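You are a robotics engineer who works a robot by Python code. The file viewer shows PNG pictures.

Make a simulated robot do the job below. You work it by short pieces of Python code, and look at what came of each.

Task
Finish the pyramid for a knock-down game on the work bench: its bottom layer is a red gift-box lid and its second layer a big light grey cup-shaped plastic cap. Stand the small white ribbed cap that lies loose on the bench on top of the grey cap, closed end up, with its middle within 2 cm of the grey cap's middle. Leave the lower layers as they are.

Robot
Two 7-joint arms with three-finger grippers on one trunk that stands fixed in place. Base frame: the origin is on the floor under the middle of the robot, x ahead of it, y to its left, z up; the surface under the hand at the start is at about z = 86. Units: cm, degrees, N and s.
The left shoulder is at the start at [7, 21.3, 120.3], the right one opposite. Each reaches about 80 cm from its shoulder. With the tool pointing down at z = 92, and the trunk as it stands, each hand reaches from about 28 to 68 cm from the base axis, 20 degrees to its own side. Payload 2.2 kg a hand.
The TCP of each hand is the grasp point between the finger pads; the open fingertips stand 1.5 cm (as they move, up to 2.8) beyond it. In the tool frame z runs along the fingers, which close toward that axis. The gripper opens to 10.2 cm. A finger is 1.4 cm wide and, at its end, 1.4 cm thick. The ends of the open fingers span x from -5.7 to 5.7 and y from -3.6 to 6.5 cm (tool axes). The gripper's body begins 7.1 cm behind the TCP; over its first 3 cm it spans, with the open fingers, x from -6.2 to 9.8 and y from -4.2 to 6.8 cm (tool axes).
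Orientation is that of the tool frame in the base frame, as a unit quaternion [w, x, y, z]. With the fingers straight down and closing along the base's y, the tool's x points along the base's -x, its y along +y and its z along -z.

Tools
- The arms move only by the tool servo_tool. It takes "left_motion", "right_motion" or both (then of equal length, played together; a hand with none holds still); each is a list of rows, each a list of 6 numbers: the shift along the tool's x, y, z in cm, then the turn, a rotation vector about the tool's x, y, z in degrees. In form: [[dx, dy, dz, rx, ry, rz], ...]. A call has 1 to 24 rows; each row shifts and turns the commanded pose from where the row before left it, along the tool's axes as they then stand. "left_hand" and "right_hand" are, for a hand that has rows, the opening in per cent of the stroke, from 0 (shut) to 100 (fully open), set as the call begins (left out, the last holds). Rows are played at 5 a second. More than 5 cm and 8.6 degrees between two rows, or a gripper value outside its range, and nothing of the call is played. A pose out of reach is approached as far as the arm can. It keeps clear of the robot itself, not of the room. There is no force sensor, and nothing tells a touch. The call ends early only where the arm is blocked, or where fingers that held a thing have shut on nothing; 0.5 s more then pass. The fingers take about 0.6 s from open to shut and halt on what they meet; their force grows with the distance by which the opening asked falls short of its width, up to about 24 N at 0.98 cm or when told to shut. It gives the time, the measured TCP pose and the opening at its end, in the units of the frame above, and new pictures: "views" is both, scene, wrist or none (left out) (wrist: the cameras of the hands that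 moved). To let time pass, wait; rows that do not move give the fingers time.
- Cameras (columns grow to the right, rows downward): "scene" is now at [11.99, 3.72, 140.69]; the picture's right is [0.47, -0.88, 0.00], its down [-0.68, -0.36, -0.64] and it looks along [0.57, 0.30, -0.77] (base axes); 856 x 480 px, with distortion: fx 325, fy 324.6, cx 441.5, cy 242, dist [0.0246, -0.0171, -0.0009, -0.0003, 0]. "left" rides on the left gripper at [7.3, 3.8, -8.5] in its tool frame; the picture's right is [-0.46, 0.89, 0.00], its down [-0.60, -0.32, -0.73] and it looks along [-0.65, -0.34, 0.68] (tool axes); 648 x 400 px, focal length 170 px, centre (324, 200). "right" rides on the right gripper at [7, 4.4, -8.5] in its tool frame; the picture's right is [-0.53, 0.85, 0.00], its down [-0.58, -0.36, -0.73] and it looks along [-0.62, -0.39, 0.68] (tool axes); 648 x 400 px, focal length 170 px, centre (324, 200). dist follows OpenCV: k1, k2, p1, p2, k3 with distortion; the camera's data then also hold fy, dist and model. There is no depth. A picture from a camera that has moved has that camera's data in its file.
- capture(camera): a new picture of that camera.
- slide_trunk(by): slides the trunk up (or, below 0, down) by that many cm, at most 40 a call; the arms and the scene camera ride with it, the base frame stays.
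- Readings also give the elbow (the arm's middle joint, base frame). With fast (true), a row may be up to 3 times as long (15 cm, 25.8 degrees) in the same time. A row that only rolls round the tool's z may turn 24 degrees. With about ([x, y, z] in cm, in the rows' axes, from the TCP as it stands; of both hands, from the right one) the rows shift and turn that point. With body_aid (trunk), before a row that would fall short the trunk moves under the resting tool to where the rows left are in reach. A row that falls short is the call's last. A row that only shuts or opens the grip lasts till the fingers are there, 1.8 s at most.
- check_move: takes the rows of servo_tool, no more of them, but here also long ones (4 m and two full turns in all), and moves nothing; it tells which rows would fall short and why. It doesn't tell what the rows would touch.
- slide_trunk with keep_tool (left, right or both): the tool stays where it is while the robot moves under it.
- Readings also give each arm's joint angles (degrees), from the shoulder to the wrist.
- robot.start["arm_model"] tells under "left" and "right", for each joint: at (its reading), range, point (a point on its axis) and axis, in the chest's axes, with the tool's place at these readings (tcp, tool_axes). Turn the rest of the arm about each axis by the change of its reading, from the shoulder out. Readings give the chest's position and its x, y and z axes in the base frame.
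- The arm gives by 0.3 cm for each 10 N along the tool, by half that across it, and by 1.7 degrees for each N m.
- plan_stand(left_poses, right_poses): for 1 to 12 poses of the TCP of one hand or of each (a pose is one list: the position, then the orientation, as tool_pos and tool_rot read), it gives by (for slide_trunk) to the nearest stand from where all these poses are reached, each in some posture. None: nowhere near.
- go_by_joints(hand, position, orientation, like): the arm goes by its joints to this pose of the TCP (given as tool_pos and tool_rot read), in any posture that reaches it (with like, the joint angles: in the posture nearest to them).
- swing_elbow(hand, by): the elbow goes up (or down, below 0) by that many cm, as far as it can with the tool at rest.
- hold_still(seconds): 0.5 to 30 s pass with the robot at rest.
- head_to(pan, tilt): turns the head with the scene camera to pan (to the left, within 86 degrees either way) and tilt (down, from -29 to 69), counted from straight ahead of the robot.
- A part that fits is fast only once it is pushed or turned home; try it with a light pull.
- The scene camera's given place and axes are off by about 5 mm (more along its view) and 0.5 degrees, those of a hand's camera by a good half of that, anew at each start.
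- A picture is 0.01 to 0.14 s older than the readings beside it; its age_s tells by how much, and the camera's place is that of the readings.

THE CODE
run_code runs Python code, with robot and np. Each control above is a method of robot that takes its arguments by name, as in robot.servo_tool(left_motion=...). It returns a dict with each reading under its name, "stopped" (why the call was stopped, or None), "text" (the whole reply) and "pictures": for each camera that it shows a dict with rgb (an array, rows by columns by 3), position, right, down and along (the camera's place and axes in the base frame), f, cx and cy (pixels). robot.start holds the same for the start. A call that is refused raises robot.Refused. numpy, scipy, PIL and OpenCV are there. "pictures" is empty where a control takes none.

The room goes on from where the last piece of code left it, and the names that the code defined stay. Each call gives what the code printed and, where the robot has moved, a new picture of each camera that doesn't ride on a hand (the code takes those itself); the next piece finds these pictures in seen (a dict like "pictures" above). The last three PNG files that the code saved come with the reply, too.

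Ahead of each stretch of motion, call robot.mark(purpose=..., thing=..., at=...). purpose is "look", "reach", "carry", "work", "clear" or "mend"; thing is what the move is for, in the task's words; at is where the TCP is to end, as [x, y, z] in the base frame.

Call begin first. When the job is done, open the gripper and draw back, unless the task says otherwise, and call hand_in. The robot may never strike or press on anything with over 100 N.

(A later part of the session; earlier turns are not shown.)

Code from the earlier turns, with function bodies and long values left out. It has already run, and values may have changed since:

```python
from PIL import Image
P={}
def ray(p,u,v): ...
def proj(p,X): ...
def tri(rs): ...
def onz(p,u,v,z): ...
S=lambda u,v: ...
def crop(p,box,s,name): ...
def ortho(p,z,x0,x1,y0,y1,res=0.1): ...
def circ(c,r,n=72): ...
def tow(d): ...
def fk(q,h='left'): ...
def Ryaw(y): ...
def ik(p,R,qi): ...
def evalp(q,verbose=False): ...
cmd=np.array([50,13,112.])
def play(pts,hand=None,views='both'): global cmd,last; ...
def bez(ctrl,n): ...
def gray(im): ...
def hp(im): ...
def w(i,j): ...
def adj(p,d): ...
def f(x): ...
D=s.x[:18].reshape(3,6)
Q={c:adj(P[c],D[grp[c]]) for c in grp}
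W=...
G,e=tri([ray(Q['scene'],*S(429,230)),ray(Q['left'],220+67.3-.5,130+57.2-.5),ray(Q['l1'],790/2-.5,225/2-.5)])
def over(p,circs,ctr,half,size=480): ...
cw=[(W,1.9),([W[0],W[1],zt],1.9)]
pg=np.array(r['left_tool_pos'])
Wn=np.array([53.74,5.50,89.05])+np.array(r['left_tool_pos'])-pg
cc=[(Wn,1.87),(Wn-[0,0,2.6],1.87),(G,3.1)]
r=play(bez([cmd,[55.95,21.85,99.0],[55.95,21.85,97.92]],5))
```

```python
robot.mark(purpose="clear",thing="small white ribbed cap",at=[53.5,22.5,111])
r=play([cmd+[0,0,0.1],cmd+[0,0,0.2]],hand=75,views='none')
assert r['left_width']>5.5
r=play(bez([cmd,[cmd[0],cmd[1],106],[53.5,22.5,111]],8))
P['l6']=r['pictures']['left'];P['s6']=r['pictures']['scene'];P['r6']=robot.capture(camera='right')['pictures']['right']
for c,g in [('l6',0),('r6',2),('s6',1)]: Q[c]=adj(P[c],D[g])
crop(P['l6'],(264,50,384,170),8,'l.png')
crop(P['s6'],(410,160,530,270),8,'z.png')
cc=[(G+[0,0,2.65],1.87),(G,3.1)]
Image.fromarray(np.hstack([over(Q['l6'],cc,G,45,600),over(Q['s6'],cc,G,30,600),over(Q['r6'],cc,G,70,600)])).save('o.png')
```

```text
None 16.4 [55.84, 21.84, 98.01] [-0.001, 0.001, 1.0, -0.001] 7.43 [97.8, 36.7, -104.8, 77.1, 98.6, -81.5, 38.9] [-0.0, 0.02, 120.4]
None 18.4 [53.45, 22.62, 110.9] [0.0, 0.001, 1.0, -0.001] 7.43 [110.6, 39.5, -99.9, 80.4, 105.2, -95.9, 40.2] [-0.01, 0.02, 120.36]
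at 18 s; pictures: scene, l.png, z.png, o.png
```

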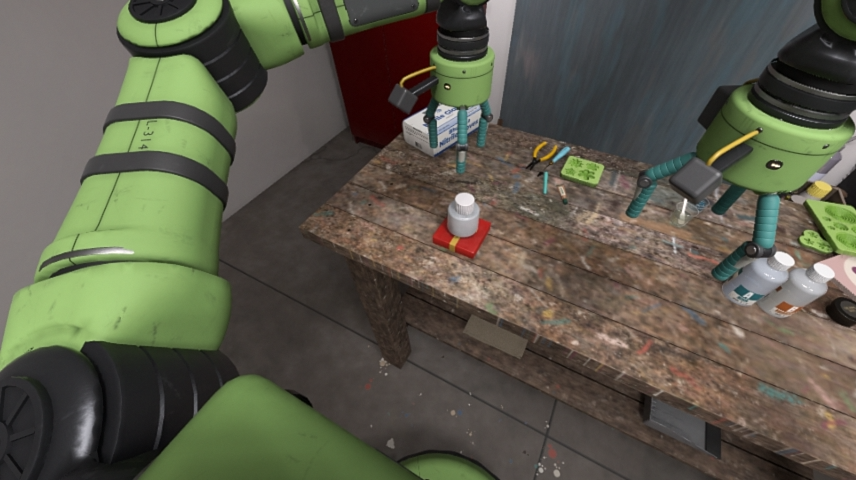

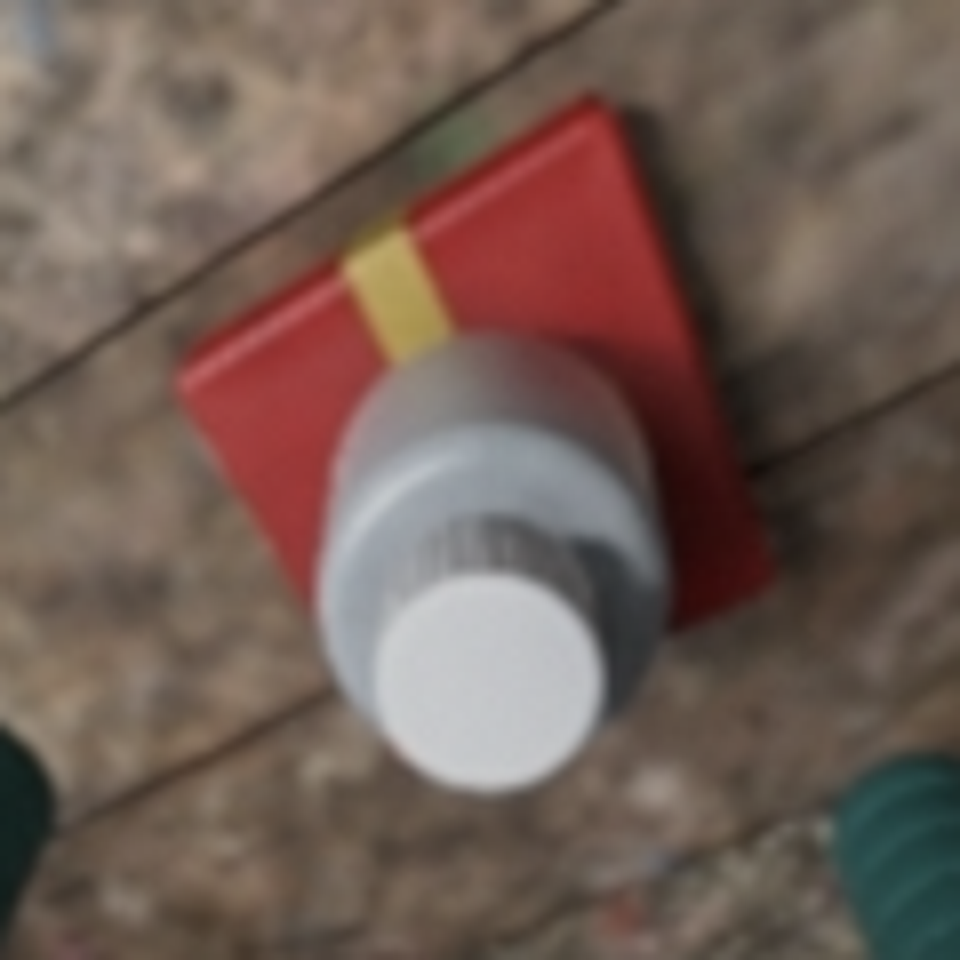

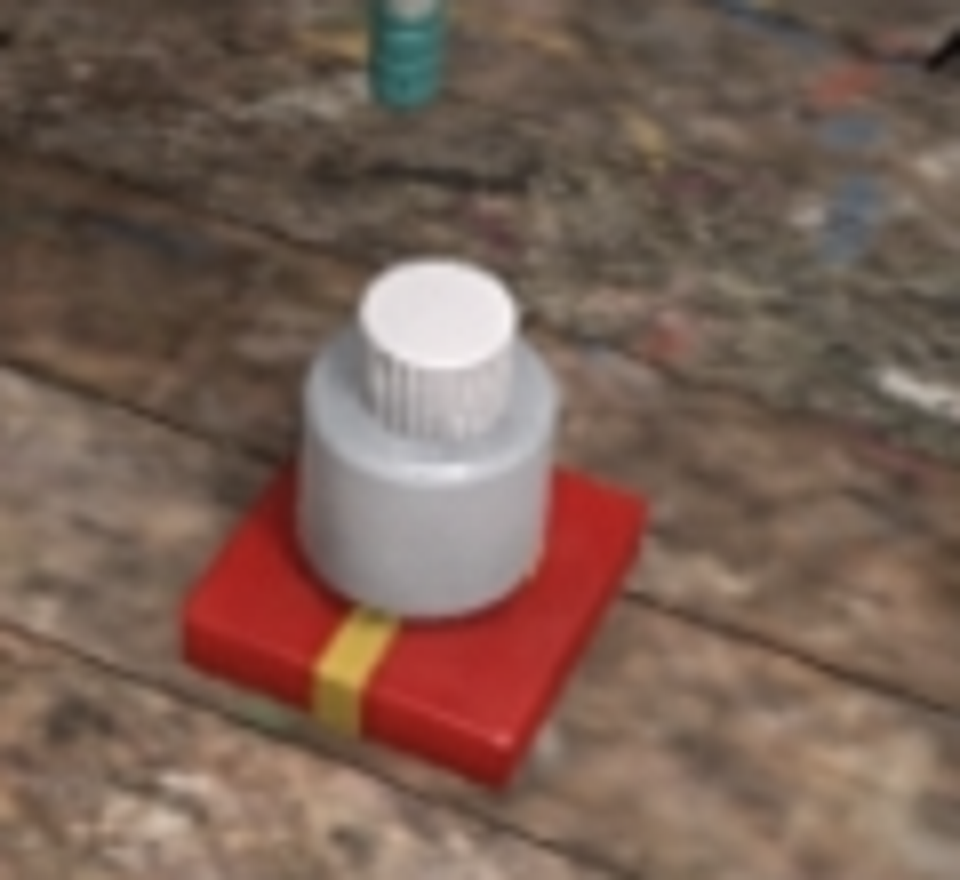

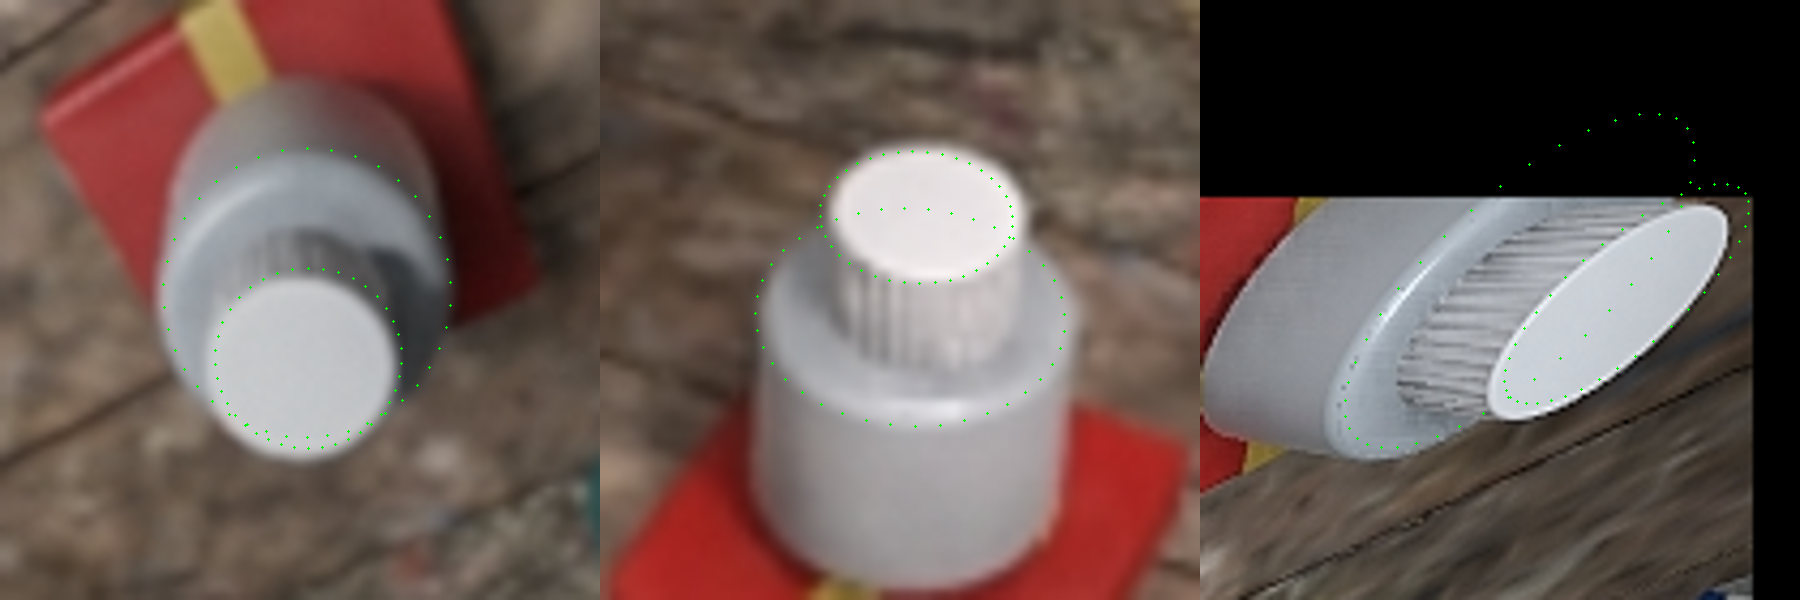

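Request:
hand_in()

```text
Handed in.
```

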